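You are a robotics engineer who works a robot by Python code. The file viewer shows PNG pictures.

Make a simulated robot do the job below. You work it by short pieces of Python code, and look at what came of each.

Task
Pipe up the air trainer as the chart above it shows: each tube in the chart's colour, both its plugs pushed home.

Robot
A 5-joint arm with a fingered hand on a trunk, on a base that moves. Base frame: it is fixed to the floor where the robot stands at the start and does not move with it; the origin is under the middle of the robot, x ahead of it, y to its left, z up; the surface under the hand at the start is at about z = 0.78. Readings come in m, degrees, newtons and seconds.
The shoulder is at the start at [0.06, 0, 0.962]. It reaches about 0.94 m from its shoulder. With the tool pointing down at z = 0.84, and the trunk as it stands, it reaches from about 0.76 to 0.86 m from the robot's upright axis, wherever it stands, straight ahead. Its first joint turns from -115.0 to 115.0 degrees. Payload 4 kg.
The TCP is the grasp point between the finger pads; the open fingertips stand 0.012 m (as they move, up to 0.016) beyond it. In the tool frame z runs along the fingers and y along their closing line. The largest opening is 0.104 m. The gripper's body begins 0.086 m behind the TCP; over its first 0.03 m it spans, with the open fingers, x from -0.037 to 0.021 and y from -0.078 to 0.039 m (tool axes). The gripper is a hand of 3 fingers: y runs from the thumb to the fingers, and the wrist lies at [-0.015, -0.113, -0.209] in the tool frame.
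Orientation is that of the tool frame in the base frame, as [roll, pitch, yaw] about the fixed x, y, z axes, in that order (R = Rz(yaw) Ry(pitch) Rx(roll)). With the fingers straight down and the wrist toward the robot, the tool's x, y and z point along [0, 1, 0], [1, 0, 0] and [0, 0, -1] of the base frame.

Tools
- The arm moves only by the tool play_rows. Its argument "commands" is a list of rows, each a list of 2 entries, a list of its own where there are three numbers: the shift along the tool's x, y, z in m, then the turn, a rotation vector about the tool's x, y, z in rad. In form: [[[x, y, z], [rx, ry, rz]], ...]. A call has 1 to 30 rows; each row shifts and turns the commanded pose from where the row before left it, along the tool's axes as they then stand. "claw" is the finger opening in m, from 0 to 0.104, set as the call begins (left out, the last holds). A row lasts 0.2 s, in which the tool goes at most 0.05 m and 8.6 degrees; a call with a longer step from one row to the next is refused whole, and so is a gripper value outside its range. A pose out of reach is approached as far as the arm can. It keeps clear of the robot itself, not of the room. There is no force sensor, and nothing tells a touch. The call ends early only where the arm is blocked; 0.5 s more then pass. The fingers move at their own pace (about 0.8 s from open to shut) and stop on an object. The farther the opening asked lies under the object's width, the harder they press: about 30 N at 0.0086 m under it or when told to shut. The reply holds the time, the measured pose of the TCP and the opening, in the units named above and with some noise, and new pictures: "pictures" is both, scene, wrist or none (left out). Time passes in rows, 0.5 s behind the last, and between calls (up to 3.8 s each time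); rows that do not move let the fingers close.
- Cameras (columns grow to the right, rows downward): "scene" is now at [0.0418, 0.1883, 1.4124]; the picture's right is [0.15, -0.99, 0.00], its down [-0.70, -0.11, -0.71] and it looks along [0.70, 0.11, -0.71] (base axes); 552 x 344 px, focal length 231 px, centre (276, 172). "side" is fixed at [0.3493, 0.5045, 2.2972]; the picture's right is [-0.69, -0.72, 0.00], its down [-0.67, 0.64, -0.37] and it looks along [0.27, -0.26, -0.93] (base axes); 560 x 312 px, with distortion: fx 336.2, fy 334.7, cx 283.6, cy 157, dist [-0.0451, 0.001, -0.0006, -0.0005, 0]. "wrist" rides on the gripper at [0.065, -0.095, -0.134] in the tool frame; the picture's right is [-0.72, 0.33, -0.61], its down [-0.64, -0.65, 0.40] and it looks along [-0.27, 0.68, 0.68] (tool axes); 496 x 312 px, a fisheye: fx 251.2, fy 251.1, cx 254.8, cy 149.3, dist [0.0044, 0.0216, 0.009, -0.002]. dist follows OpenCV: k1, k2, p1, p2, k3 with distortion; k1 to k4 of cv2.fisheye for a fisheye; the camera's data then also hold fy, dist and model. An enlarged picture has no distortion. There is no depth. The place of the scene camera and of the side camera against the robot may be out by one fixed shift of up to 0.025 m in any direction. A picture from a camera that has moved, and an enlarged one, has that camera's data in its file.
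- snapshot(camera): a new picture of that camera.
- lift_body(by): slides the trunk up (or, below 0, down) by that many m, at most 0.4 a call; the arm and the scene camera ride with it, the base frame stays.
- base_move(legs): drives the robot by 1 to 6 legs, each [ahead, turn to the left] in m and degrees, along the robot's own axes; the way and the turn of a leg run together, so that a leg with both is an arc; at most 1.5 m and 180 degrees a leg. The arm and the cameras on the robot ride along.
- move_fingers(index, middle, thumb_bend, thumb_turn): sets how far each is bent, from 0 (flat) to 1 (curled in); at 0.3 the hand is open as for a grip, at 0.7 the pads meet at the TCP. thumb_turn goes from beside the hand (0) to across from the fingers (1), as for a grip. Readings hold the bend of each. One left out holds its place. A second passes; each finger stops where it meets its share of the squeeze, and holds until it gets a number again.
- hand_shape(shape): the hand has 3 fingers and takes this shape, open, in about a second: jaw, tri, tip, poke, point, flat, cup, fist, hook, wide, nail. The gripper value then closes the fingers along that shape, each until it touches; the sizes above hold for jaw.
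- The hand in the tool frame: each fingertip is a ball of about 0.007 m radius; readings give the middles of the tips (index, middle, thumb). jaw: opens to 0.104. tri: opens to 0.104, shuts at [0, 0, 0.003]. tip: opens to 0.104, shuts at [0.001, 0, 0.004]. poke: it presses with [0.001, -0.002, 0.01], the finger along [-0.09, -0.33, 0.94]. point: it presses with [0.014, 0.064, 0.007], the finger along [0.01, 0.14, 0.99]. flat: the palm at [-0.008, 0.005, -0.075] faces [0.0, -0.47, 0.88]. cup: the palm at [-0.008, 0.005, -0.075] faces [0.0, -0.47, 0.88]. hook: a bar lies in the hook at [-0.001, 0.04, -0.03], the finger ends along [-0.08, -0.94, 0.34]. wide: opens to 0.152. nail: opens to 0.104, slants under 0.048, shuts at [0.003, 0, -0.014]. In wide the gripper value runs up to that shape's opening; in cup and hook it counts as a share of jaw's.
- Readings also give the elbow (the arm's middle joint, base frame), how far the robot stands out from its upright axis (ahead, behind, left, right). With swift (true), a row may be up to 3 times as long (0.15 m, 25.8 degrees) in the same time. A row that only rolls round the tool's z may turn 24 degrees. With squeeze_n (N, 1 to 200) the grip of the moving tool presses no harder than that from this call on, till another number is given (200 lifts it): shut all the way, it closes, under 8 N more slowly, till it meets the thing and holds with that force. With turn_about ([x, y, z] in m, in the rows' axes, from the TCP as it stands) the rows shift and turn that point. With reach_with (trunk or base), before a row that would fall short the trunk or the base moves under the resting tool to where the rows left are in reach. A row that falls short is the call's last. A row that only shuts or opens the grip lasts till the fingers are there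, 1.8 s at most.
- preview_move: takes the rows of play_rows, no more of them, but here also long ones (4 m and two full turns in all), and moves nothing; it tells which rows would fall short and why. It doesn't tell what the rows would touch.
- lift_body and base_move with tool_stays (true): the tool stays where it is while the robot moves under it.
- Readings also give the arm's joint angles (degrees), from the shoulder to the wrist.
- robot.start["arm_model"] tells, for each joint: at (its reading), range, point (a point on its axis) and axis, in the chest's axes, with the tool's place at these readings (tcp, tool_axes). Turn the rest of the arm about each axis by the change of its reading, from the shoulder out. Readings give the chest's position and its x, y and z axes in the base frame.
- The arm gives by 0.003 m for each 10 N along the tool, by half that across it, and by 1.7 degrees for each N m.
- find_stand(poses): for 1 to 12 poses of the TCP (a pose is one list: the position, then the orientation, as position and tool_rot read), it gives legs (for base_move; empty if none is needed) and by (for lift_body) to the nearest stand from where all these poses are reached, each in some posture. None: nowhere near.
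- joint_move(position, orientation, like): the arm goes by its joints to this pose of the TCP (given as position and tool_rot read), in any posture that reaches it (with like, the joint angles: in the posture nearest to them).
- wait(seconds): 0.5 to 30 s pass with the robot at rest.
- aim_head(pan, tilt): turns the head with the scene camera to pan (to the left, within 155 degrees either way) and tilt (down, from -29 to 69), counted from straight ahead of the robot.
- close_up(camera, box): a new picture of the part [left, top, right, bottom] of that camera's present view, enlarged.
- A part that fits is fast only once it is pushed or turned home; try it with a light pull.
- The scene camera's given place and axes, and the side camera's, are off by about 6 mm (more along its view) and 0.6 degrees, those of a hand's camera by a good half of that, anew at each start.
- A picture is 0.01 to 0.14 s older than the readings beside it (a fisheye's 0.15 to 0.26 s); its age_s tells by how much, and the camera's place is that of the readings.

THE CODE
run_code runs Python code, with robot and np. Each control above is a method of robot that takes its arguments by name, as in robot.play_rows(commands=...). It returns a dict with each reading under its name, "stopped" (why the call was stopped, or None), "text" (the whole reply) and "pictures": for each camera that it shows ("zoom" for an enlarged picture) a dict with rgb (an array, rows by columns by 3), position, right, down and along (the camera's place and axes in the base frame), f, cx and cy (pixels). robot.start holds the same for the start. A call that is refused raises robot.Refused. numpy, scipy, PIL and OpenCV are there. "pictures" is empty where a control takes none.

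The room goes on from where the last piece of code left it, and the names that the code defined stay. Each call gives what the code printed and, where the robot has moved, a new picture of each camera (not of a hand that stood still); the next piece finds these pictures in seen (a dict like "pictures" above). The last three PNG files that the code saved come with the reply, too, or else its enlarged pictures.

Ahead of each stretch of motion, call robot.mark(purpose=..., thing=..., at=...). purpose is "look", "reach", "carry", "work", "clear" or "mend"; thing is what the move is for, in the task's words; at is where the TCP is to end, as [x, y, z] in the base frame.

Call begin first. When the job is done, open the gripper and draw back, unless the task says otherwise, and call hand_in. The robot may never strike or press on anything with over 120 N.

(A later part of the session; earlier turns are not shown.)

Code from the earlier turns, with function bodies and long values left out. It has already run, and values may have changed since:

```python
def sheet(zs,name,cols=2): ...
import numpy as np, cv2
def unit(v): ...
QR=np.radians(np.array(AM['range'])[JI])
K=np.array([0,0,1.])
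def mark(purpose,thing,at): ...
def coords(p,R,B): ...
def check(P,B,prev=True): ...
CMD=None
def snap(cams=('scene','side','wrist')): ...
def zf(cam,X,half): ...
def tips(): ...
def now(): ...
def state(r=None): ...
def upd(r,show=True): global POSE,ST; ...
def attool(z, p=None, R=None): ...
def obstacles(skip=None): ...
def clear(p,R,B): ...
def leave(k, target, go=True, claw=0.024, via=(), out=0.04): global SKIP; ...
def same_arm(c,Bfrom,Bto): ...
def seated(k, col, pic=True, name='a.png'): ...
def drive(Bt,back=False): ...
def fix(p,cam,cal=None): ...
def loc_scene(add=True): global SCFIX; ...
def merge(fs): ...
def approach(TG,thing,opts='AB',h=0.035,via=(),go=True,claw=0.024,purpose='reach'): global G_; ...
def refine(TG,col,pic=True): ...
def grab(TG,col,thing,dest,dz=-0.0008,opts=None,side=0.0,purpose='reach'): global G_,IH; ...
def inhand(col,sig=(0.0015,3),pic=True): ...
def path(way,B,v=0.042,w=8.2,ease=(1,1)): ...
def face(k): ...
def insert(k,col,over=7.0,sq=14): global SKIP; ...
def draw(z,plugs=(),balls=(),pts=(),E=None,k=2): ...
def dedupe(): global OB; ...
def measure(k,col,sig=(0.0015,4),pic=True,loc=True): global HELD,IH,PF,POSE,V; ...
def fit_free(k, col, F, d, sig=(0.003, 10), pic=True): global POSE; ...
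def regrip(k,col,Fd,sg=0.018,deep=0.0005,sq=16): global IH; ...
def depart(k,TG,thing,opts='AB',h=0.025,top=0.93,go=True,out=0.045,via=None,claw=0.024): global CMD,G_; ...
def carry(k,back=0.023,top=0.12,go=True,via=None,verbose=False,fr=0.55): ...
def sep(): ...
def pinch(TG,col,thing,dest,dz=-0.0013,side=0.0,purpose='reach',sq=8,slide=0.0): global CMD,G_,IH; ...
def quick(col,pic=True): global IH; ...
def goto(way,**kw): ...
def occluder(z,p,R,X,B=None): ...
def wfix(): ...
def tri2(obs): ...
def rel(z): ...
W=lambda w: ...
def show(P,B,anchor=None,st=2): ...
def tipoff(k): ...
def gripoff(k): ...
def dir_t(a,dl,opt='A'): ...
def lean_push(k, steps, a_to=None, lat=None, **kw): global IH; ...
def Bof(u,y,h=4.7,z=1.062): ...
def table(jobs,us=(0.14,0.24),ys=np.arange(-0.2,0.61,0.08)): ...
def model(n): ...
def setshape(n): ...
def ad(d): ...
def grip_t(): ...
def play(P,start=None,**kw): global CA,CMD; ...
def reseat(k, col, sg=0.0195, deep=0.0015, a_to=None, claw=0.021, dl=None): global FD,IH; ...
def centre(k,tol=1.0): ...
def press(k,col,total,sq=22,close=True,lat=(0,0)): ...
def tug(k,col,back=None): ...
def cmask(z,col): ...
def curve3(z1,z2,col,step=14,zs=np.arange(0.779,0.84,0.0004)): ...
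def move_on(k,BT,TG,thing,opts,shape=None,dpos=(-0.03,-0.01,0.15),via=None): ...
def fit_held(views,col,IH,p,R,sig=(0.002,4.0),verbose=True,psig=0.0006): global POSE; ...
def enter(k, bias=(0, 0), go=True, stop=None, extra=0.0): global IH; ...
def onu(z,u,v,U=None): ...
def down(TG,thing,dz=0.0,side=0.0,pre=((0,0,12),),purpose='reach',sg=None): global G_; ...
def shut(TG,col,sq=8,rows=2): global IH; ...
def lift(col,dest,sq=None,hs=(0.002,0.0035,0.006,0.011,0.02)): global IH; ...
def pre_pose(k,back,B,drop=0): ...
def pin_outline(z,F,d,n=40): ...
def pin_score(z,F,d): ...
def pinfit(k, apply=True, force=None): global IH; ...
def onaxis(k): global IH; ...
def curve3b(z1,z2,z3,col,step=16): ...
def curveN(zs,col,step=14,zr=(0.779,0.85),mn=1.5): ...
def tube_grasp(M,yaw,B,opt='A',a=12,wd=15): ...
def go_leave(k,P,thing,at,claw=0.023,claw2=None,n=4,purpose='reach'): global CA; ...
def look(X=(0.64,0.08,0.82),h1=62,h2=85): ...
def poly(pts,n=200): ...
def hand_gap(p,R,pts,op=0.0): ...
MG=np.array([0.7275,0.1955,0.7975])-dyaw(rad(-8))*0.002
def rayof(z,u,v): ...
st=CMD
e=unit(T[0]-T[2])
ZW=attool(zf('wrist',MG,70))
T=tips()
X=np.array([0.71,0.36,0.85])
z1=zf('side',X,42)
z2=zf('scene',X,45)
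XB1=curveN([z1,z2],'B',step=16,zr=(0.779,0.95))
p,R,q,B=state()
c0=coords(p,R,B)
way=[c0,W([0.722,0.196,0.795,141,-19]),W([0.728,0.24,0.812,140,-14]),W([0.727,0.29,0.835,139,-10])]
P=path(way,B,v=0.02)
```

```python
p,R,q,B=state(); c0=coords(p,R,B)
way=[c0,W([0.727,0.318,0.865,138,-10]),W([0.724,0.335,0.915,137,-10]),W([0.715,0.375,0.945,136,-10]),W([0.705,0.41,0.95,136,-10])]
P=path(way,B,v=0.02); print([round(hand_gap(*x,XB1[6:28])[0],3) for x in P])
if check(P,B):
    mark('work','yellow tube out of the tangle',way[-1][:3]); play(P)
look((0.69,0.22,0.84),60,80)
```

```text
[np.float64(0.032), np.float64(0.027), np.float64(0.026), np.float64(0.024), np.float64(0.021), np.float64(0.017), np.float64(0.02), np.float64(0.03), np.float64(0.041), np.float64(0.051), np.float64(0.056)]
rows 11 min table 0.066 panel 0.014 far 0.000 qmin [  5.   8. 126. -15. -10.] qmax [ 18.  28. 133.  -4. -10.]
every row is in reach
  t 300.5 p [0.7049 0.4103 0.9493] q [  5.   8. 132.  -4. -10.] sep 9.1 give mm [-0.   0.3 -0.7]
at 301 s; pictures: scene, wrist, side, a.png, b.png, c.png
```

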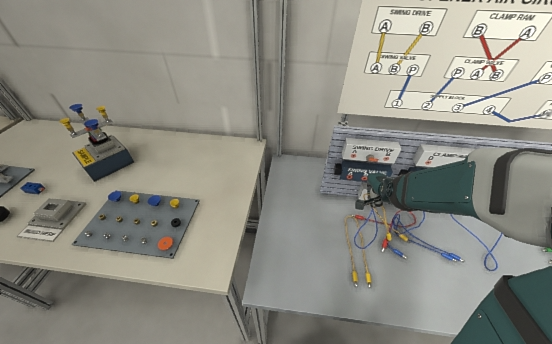

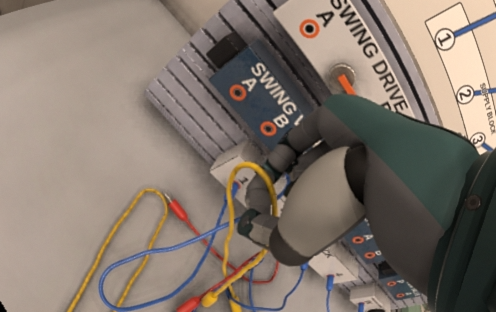

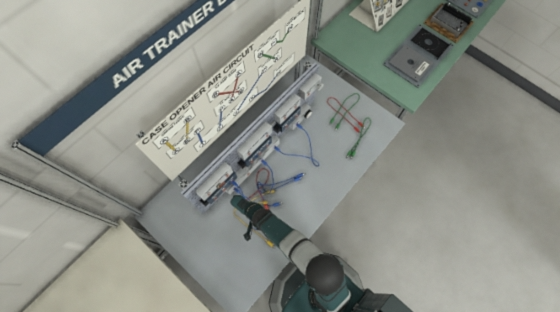

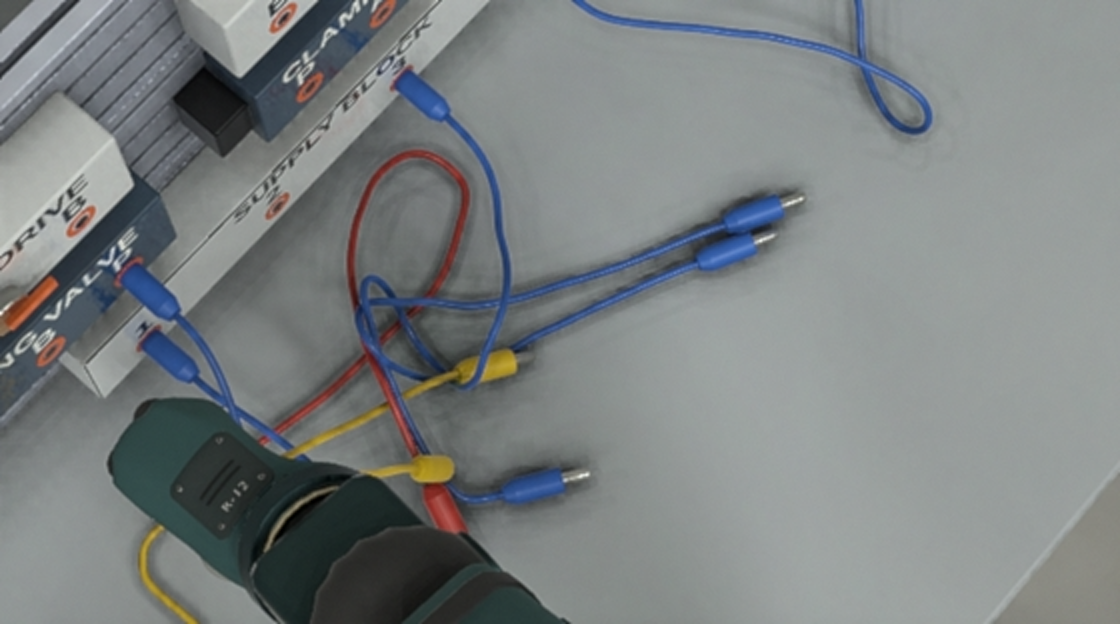

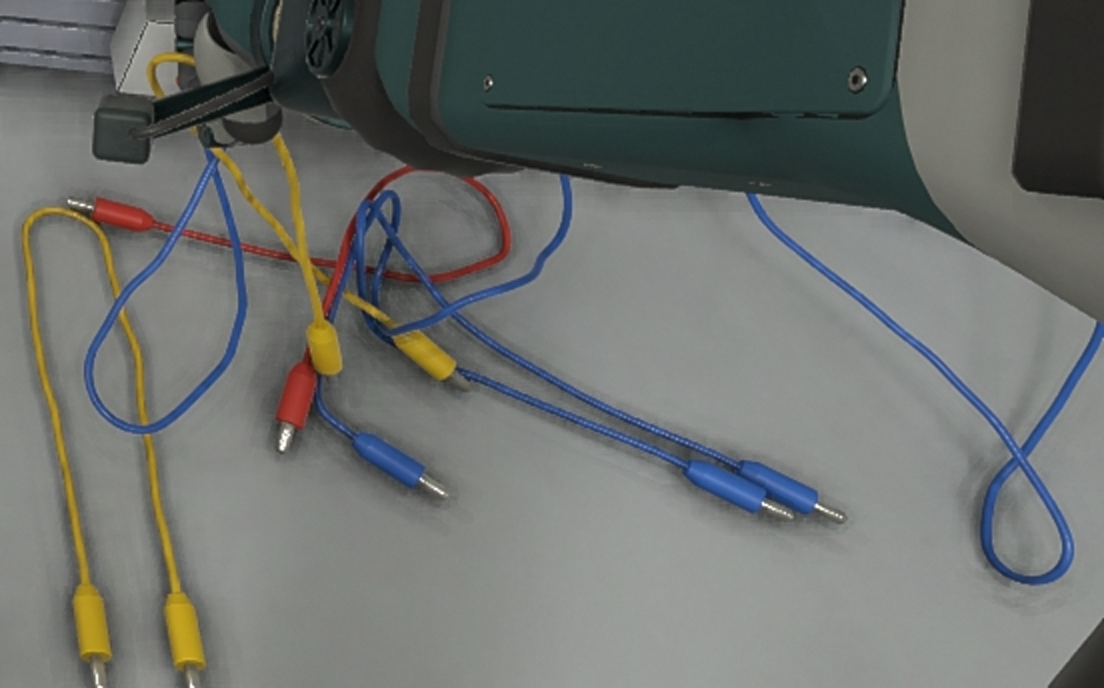

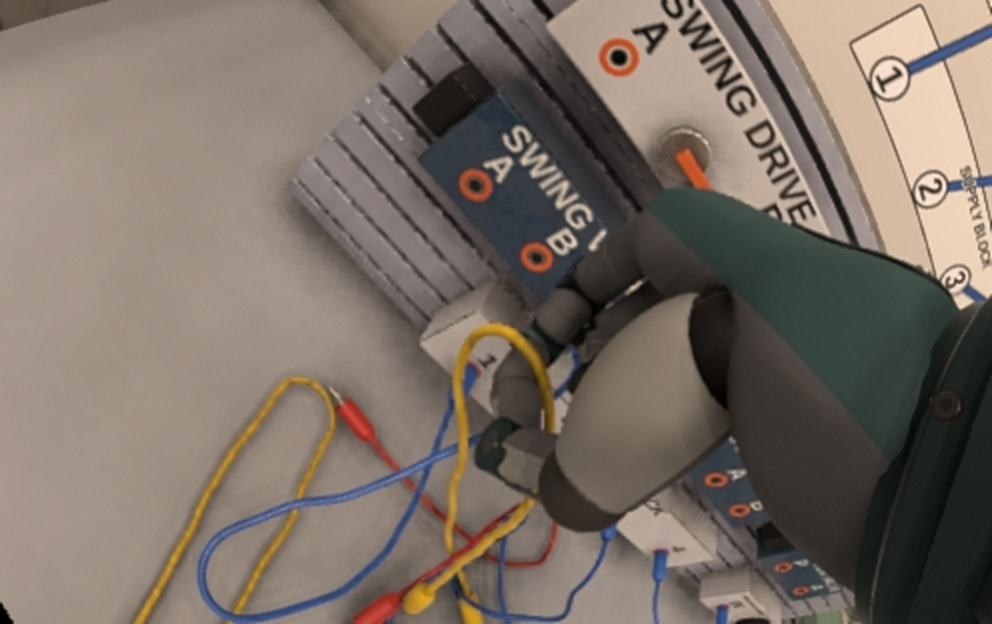

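```python
X=np.array([0.69,0.27,0.81]); ZS=zf('side',X,26); ZC=zf('scene',X,32); ZW=attool(zf('wrist',np.array([0.69,0.30,0.82]),60))
sheet([draw(ZS,k=2)],'a.png',1); sheet([draw(ZC,k=2)],'b.png',1); sheet([draw(ZW,k=2)],'c.png',1)
for c in 'YRB': print(c,curveN([ZS,ZC],c,step=24,zr=(0.779,0.90)).round(3).tolist())
```

```text
Y [[0.718, 0.348, 0.858], [0.713, 0.339, 0.867], [0.719, 0.322, 0.828], [0.684, 0.341, 0.874], [0.723, 0.308, 0.799], [0.683, 0.33, 0.852], [0.717, 0.296, 0.811], [0.681, 0.317, 0.824], [0.715, 0.285, 0.806], [0.678, 0.308, 0.807], [0.711, 0.266, 0.79], [0.698, 0.262, 0.803], [0.701, 0.25, 0.79]]
R [[0.755, 0.36, 0.787], [0.751, 0.33, 0.789], [0.785, 0.274, 0.78], [0.75, 0.295, 0.79], [0.729, 0.302, 0.826], [0.718, 0.306, 0.823], [0.707, 0.309, 0.818], [0.694, 0.314, 0.825], [0.752, 0.263, 0.786], [0.754, 0.247, 0.782], [0.669, 0.32, 0.797], [0.76, 0.23, 0.784], [0.655, 0.324, 0.797]]
B [[0.737, 0.359, 0.83], [0.723, 0.357, 0.834], [0.78, 0.27, 0.783], [0.763, 0.282, 0.815], [0.741, 0.296, 0.844], [0.733, 0.296, 0.829], [0.767, 0.267, 0.805], [0.721, 0.302, 0.841], [0.754, 0.269, 0.813], [0.744, 0.271, 0.79], [0.692, 0.313, 0.865], [0.716, 0.29, 0.83], [0.68, 0.317, 0.872], [0.717, 0.282, 0.849], [0.743, 0.252, 0.8], [0.723, 0.271, 0.779], [0.642, 0.322, 0.893], [0.733, 0.242, 0.795], [0.695, 0.272, 0.829], [0.697, 0.259, 0.851], [0.701, 0.25, 0.855], [0.708, 0.237, 0.857], [0.652, 0.292, 0.787], [0.717, 0.228, 0.85], [0.702, 0.23, 0.783], [0.719, 0.215, 0.786], [0.646, 0.283, 0.787], [0.641, 0.273, 0.787], [0.712, 0.198, 0.784], [0.697, 0.211, 0.782], [0.692, 0.197, 0.783], [0.704, 0.182, 0.783], [0.688, 0.186, 0.784], [0.685, 0.176, 0.784], [0.697, 0.163, 0.781], [0.681, 0.166, 0.786]]
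at 301 s; pictures: a.png, b.png, c.png
```

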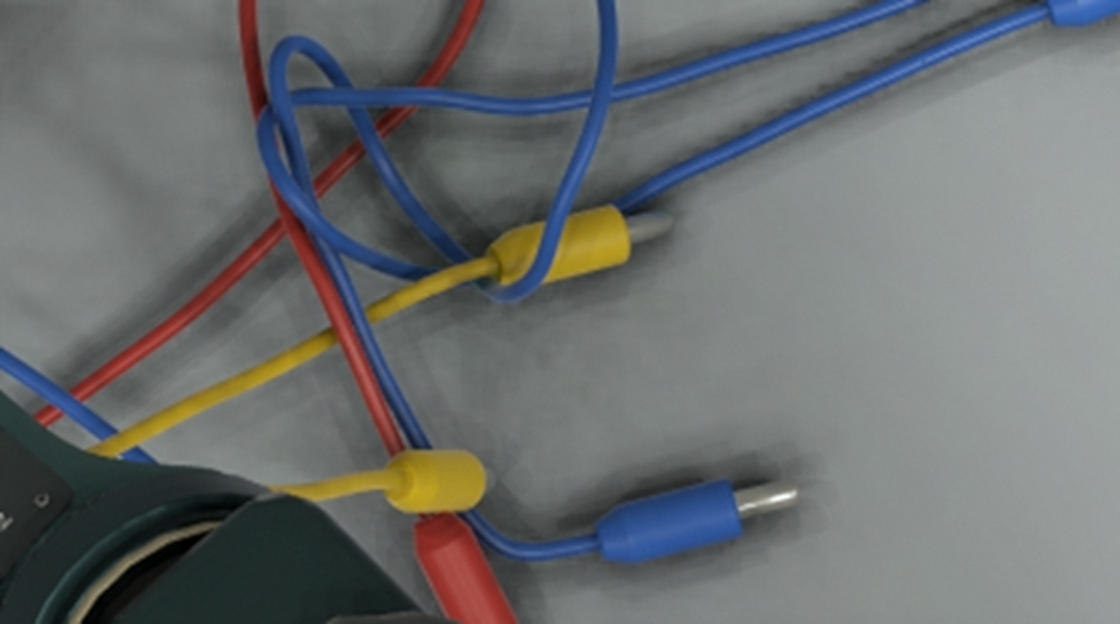

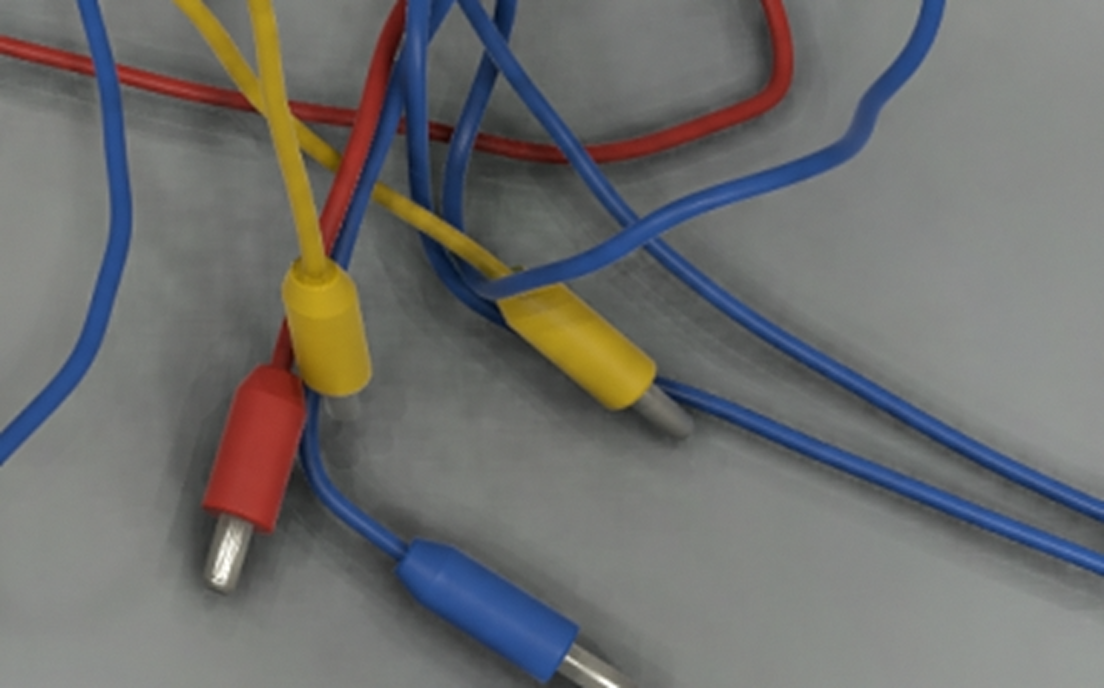

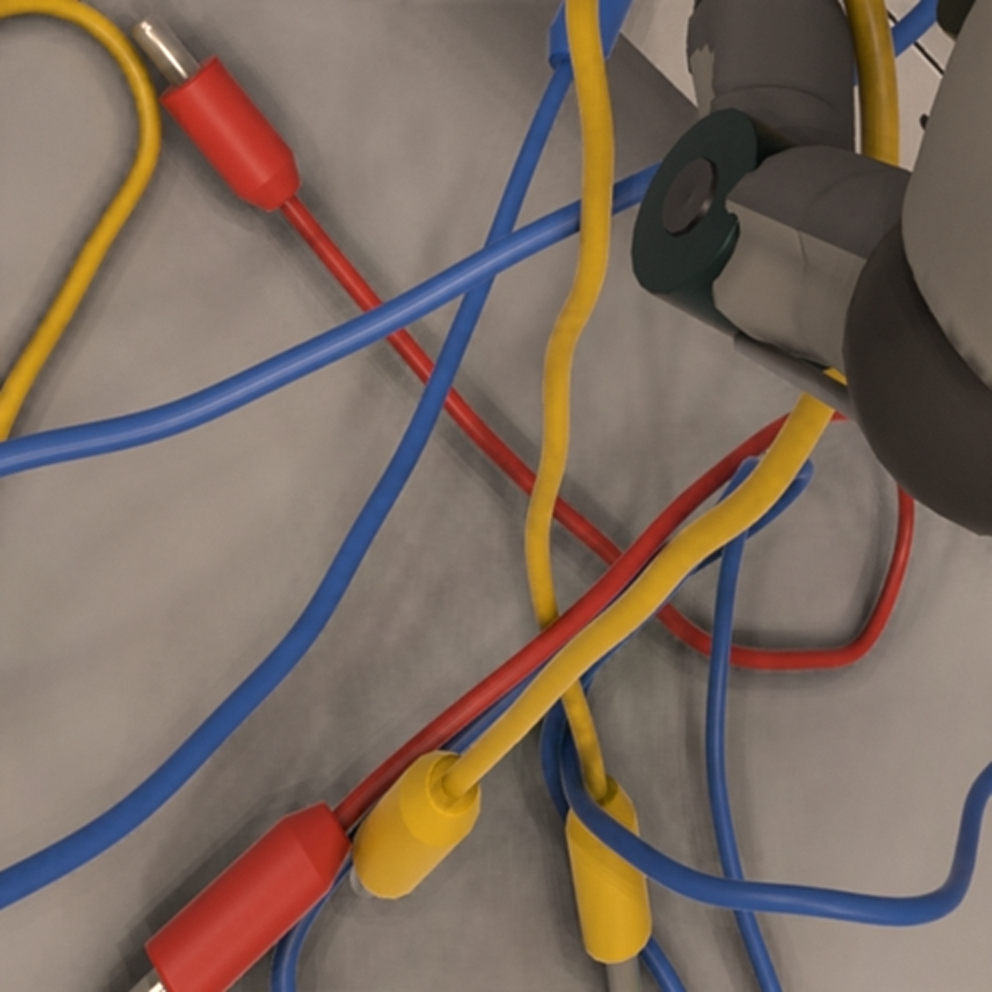

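```python
print(np.degrees(QR).round(0).tolist())
p,R,q,B=state(); c0=coords(p,R,B)
way=[c0,W([0.70,0.45,0.975,133,-10]),W([0.695,0.50,1.01,128,-10])]
P=path(way,B,v=0.02)
if check(P,B):
    mark('work','yellow tube out of the tangle',way[-1][:3]); play(P)
look((0.69,0.32,0.86),60,80)
```

```text
[[-112.0, 112.0], [-18.0, 155.0], [2.0, 147.0], [-115.0, 115.0], [-172.0, 172.0]]
rows 8 min table 0.177 panel 0.040 far 0.000 qmin [ -6.  -2. 133.  -6. -10.] qmax [  4.   7. 135.  -4. -10.]
every row is in reach
  t 302.8 p [0.6964 0.5002 1.0111] q [ -6.  -2. 135.  -6. -10.] sep 7.2 give mm [1.4 0.1 1.1]
at 304 s; pictures: scene, wrist, side, a.png, b.png, c.png
```

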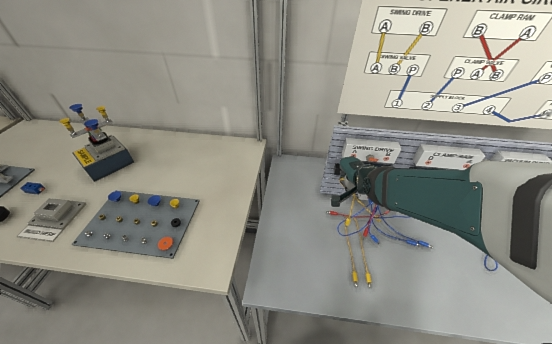

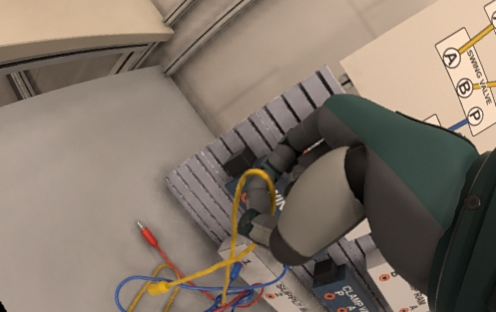

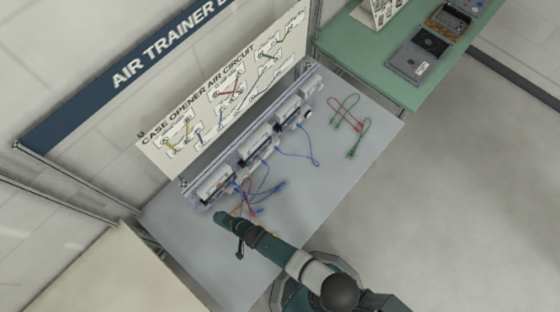

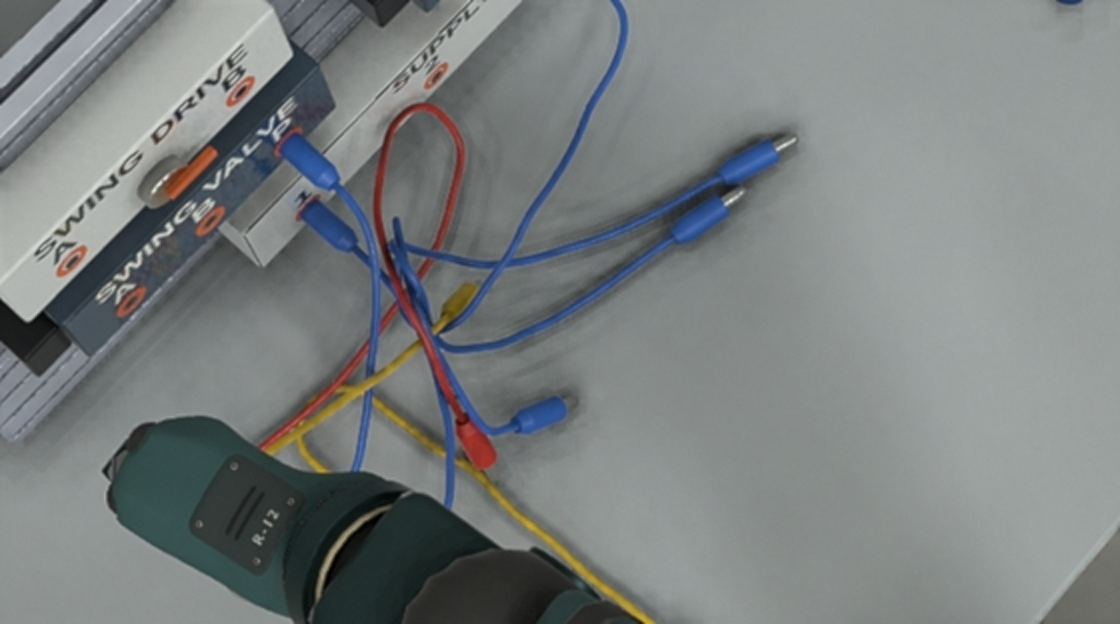

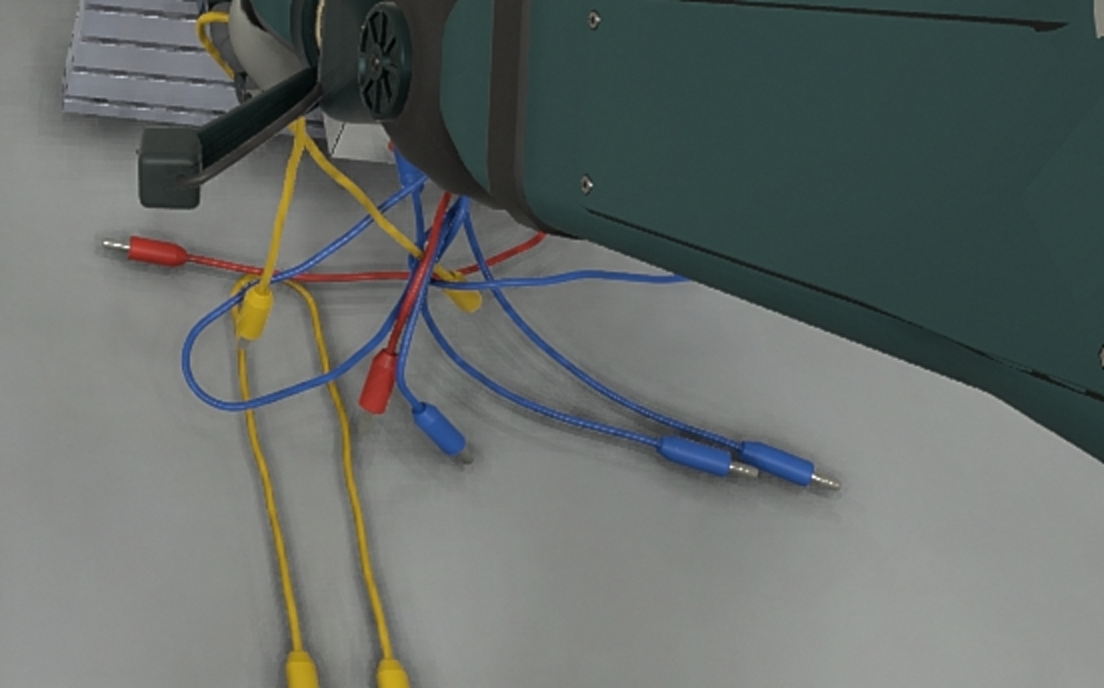

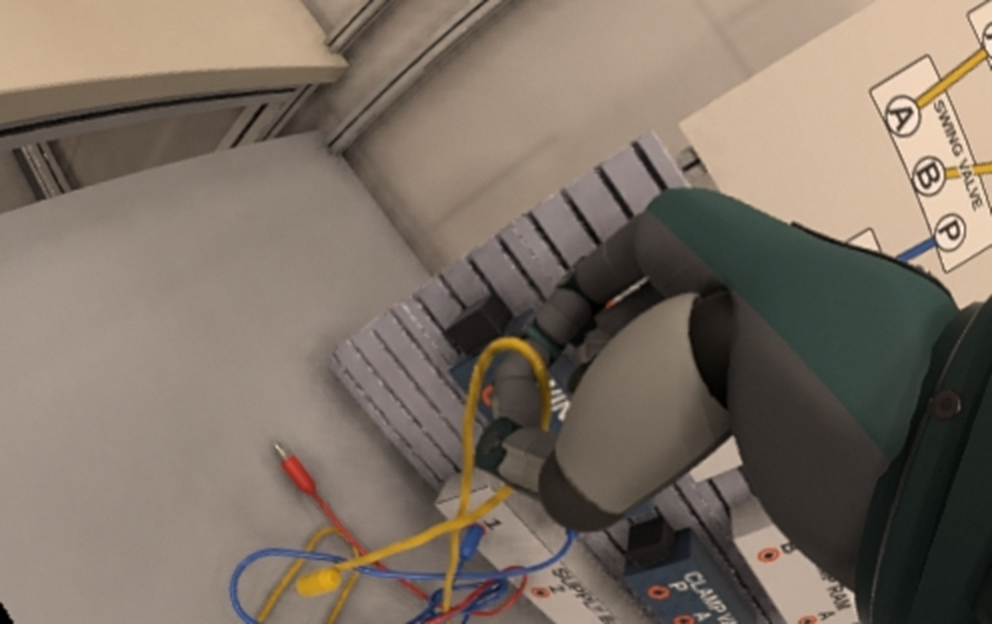

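```python
X=np.array([0.72,0.36,0.85]); ZS=zf('side',X,24); ZC=zf('scene',X,28); ZW=attool(zf('wrist',np.array([0.72,0.38,0.86]),45))
sheet([draw(ZS,k=2)],'a.png',1); sheet([draw(ZC,k=2)],'b.png',1); sheet([draw(ZW,k=2)],'c.png',1)
for c in 'YRB': print(c,curveN([ZS,ZC],c,step=30,zr=(0.779,0.96)).round(3).tolist())
```

```text
Y [[0.718, 0.451, 0.909], [0.712, 0.434, 0.926], [0.715, 0.421, 0.912], [0.733, 0.407, 0.783], [0.718, 0.4, 0.888], [0.718, 0.405, 0.783], [0.721, 0.384, 0.871], [0.726, 0.368, 0.855], [0.694, 0.401, 0.786], [0.73, 0.355, 0.846], [0.738, 0.341, 0.817]]
R [[0.755, 0.413, 0.792], [0.757, 0.401, 0.793], [0.804, 0.344, 0.803], [0.782, 0.355, 0.844], [0.761, 0.376, 0.796], [0.759, 0.366, 0.871], [0.744, 0.371, 0.871], [0.73, 0.375, 0.874], [0.767, 0.347, 0.795], [0.714, 0.38, 0.864], [0.704, 0.383, 0.854], [0.776, 0.326, 0.796], [0.782, 0.316, 0.801], [0.703, 0.382, 0.802], [0.684, 0.389, 0.827], [0.674, 0.39, 0.814]]
B [[0.807, 0.37, 0.832], [0.792, 0.369, 0.839], [0.821, 0.349, 0.784], [0.705, 0.426, 0.881], [0.712, 0.418, 0.885], [0.777, 0.367, 0.836], [0.716, 0.405, 0.933], [0.742, 0.386, 0.893], [0.763, 0.369, 0.84], [0.783, 0.346, 0.833], [0.769, 0.354, 0.847], [0.738, 0.366, 0.886], [0.723, 0.372, 0.903], [0.702, 0.379, 0.925], [0.765, 0.335, 0.793], [0.693, 0.392, 0.844], [0.683, 0.387, 0.945], [0.683, 0.399, 0.843], [0.689, 0.383, 0.872], [0.738, 0.348, 0.787], [0.742, 0.331, 0.831], [0.697, 0.362, 0.883], [0.681, 0.381, 0.83], [0.724, 0.338, 0.854], [0.725, 0.323, 0.859], [0.645, 0.383, 0.954], [0.731, 0.311, 0.857], [0.682, 0.349, 0.912], [0.643, 0.372, 0.941], [0.737, 0.293, 0.857], [0.707, 0.314, 0.894], [0.672, 0.338, 0.937], [0.64, 0.362, 0.932], [0.703, 0.308, 0.789], [0.696, 0.303, 0.91], [0.689, 0.295, 0.836], [0.716, 0.264, 0.79], [0.69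, 0.281, 0.828], [0.712, 0.251, 0.789]]
at 304 s; pictures: a.png, b.png, c.png
```

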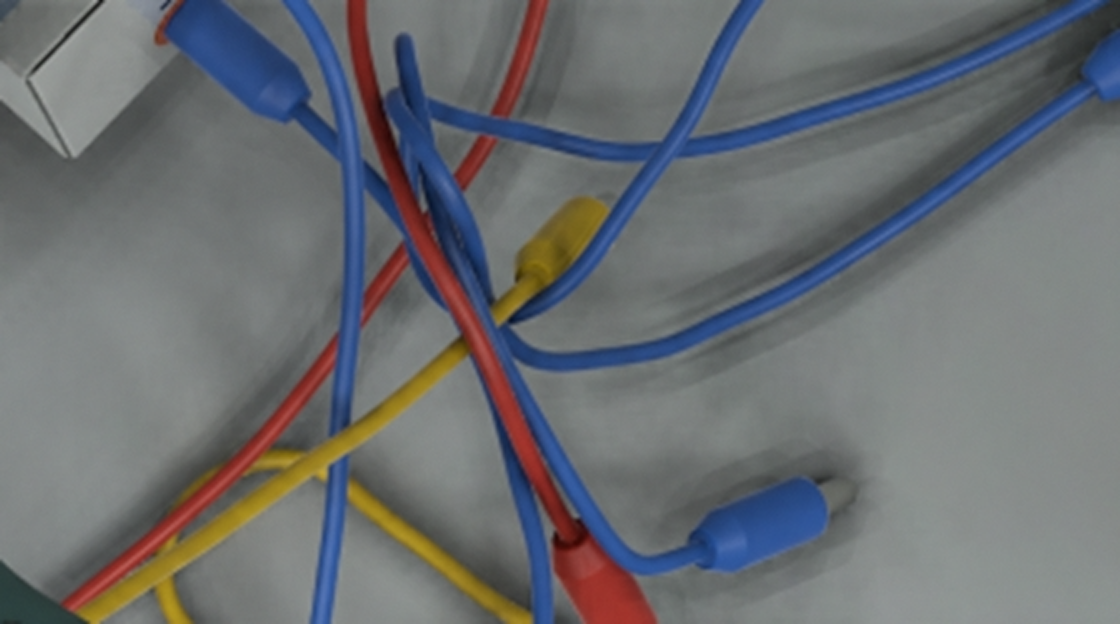

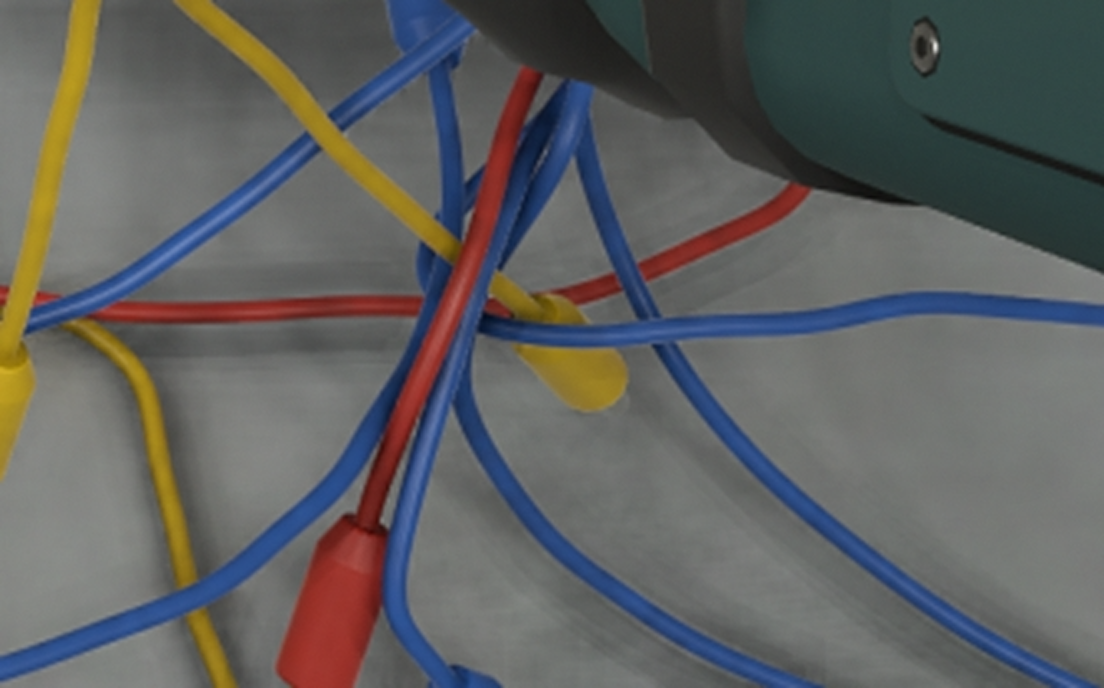

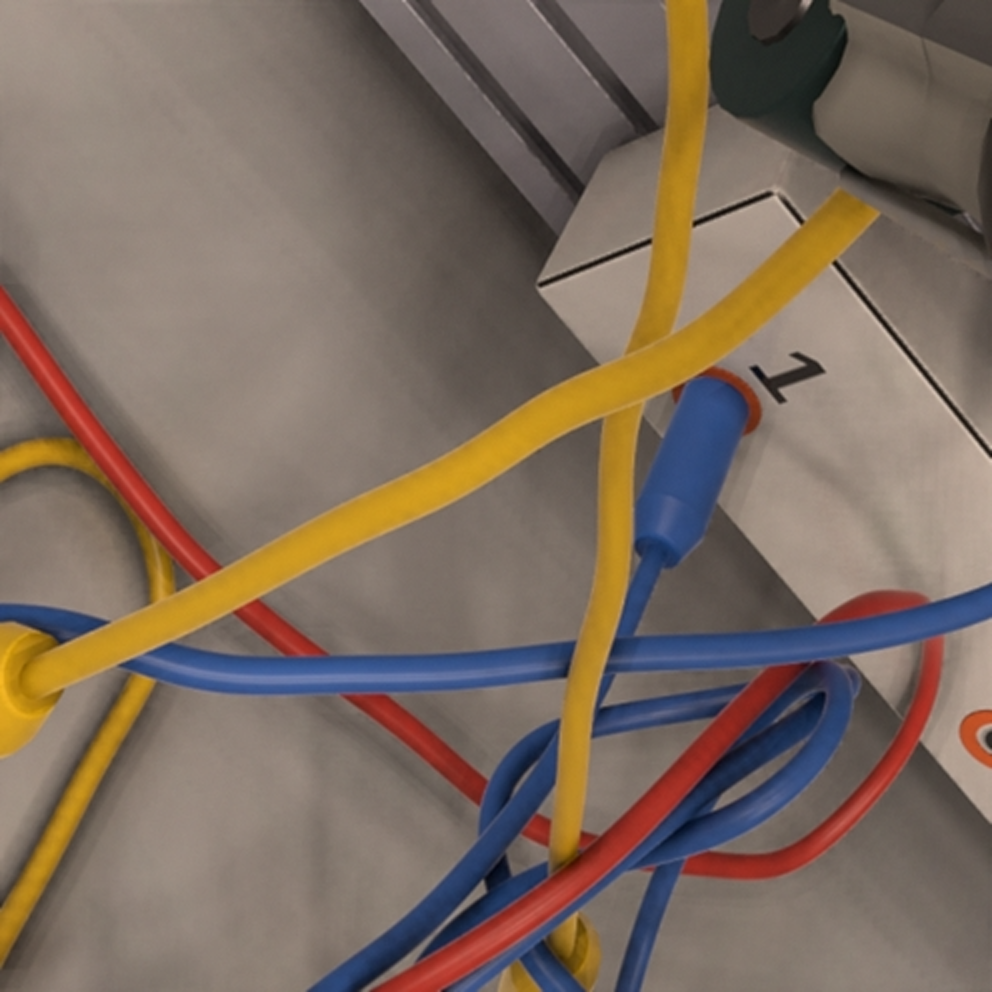

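```python
p,R,q,B=state(); c0=coords(p,R,B)
way=[c0,W([0.70,0.44,1.05,122,-10]),W([0.705,0.36,1.08,117,-10]),W([0.705,0.31,1.12,112,-10]),W([0.705,0.30,1.16,108,-10])]
P=path(way,B,v=0.025)
if check(P,B):
    mark('work','yellow tube out of the tangle',way[-1][:3]); play(P)
look((0.69,0.30,0.88),60,80)
```

```text
rows 13 min table 0.235 panel 0.065 far 0.000 qmin [ -5. -16. 133. -11. -10.] qmax [ 18.  -3. 137.  -6. -10.]
every row is in reach
  t 306.9 p [0.7042 0.3009 1.1599] q [ 18. -16. 133. -10. -10.] sep 7.2 give mm [-0.7  0.9 -0.1]
at 308 s; pictures: scene, wrist, side, a.png, b.png, c.png
```

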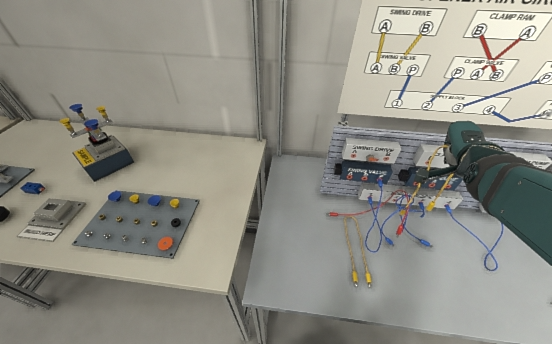

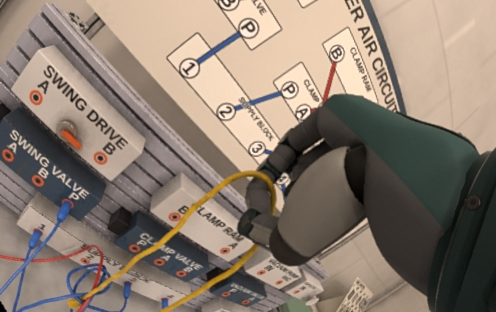

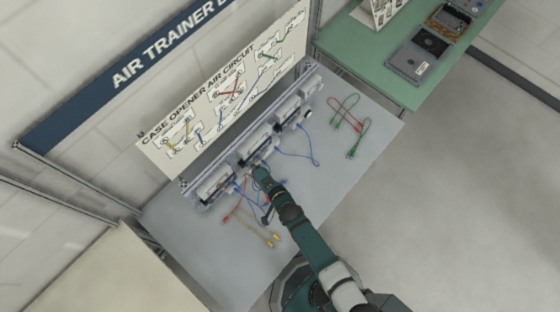

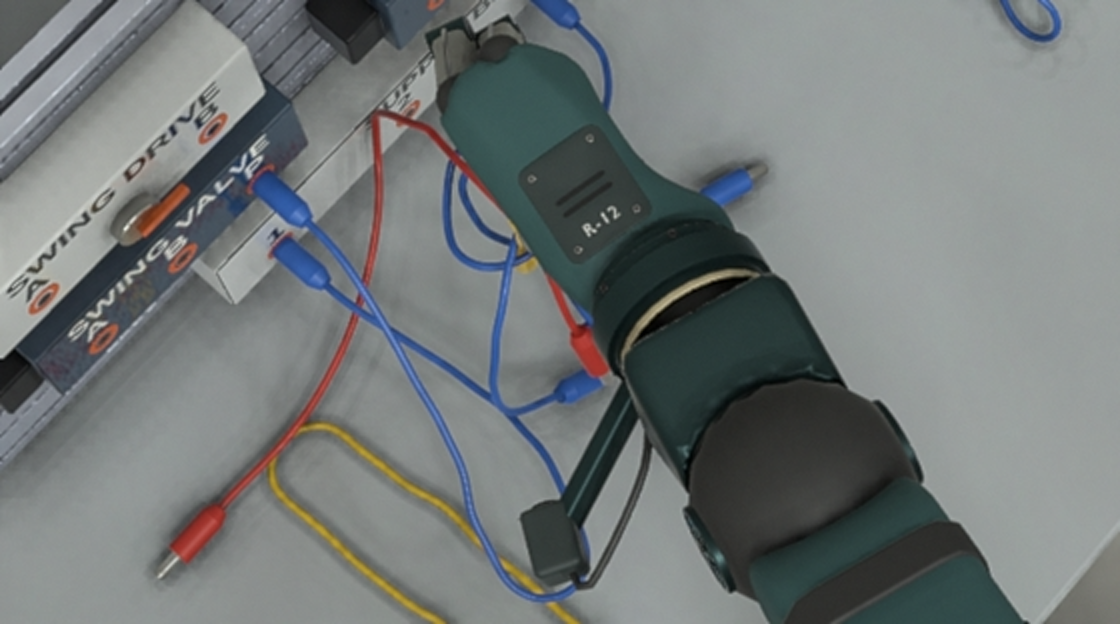

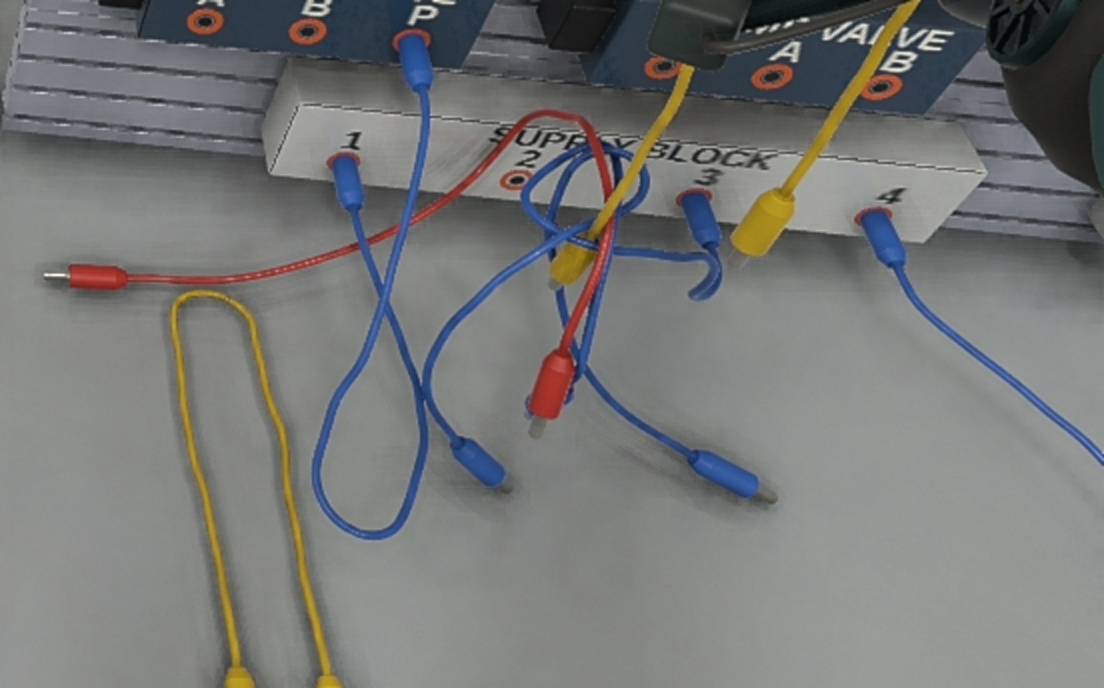

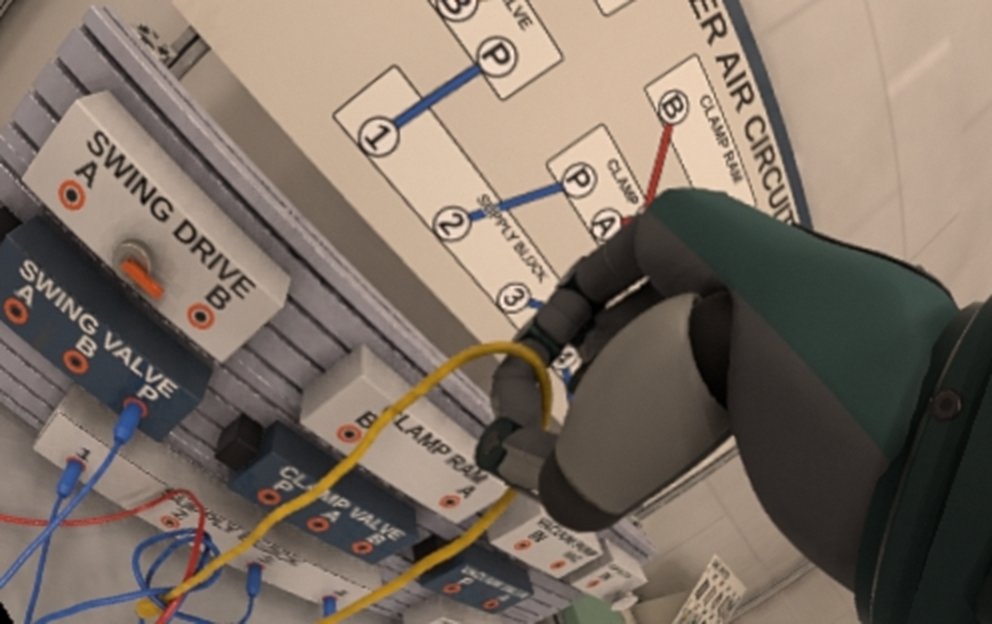

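```python
X=np.array([0.715,0.30,0.91]); ZS=zf('side',X,24); ZC=zf('scene',X,28); ZW=attool(zf('wrist',X,40))
sheet([draw(ZS,k=2)],'a.png',1); sheet([draw(ZC,k=2)],'b.png',1); sheet([draw(ZW,k=2)],'c.png',1)
```

```text
at 309 s; pictures: a.png, b.png, c.png
```

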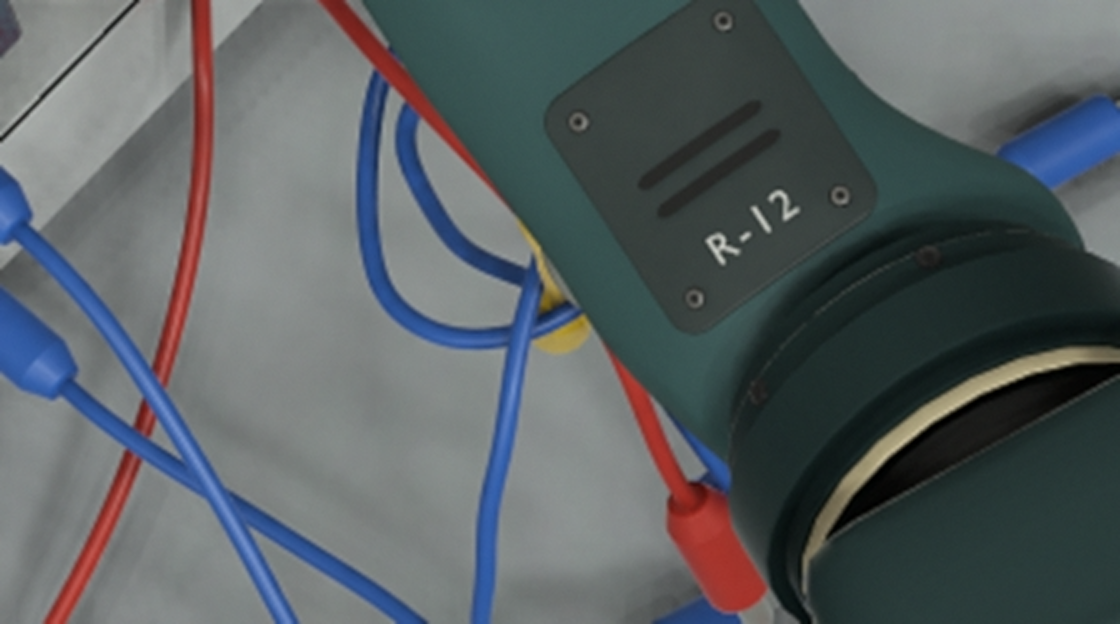

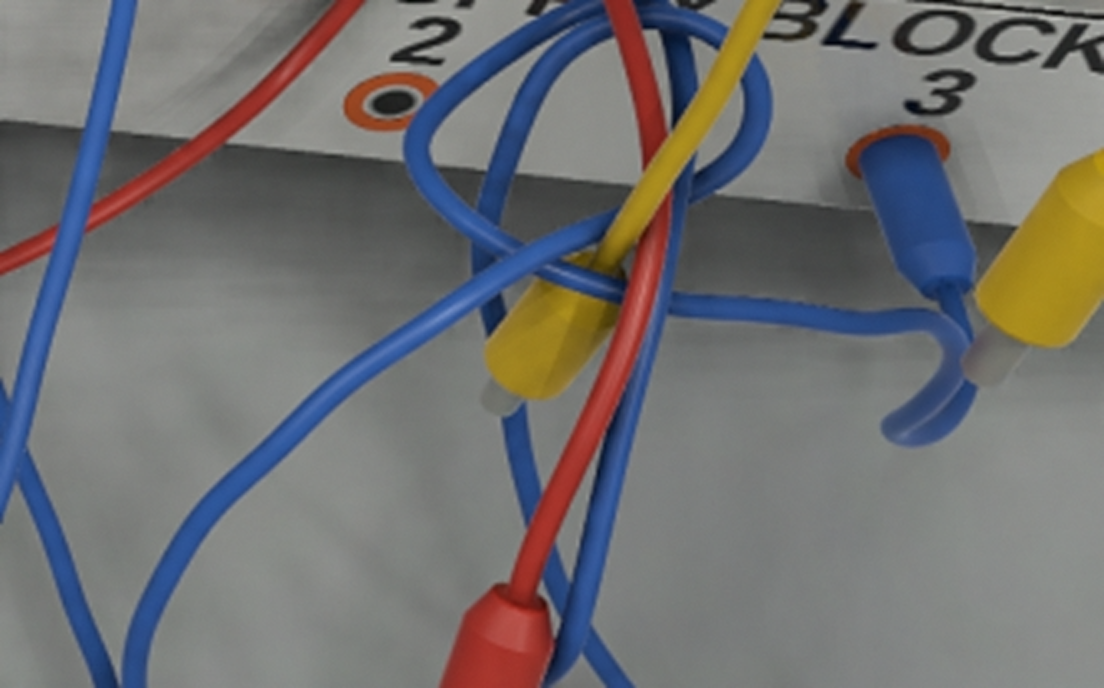

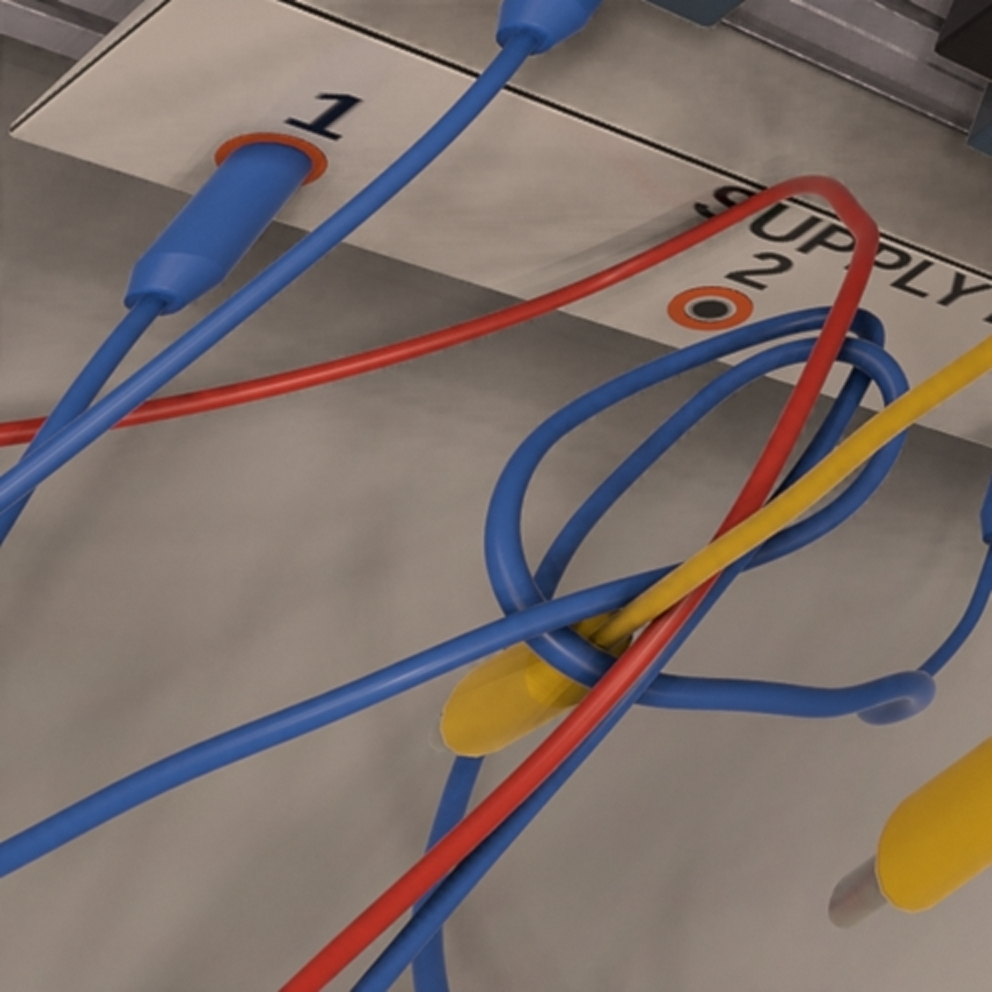

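```python
p,R,q,B=state(); c0=coords(p,R,B)
way=[c0,W([0.655,0.22,1.165,110,-10]),W([0.60,0.14,1.175,112,-10])]
P=path(way,B,v=0.03)
if check(P,B):
    mark('work','yellow tube out of the tangle',way[-1][:3]); play(P)
look((0.67,0.24,0.88),65,85)
```

```text
rows 8 min table 0.364 panel 0.096 far 0.000 qmin [ 19. -21. 133.  -9. -10.] qmax [ 41. -17. 135.   1. -10.]
would fall short: row 2, 3, 4, 6, 8 (row 2: joint 2 at its end (1 is at the shoulder); short by 0.007 m and 2.0 degrees; no clear posture reaches the last pose from here; with reach_with the robot looks for a place from which the rows are in reach)
at 309 s; pictures: scene, wrist, side, a.png, b.png, c.png
```

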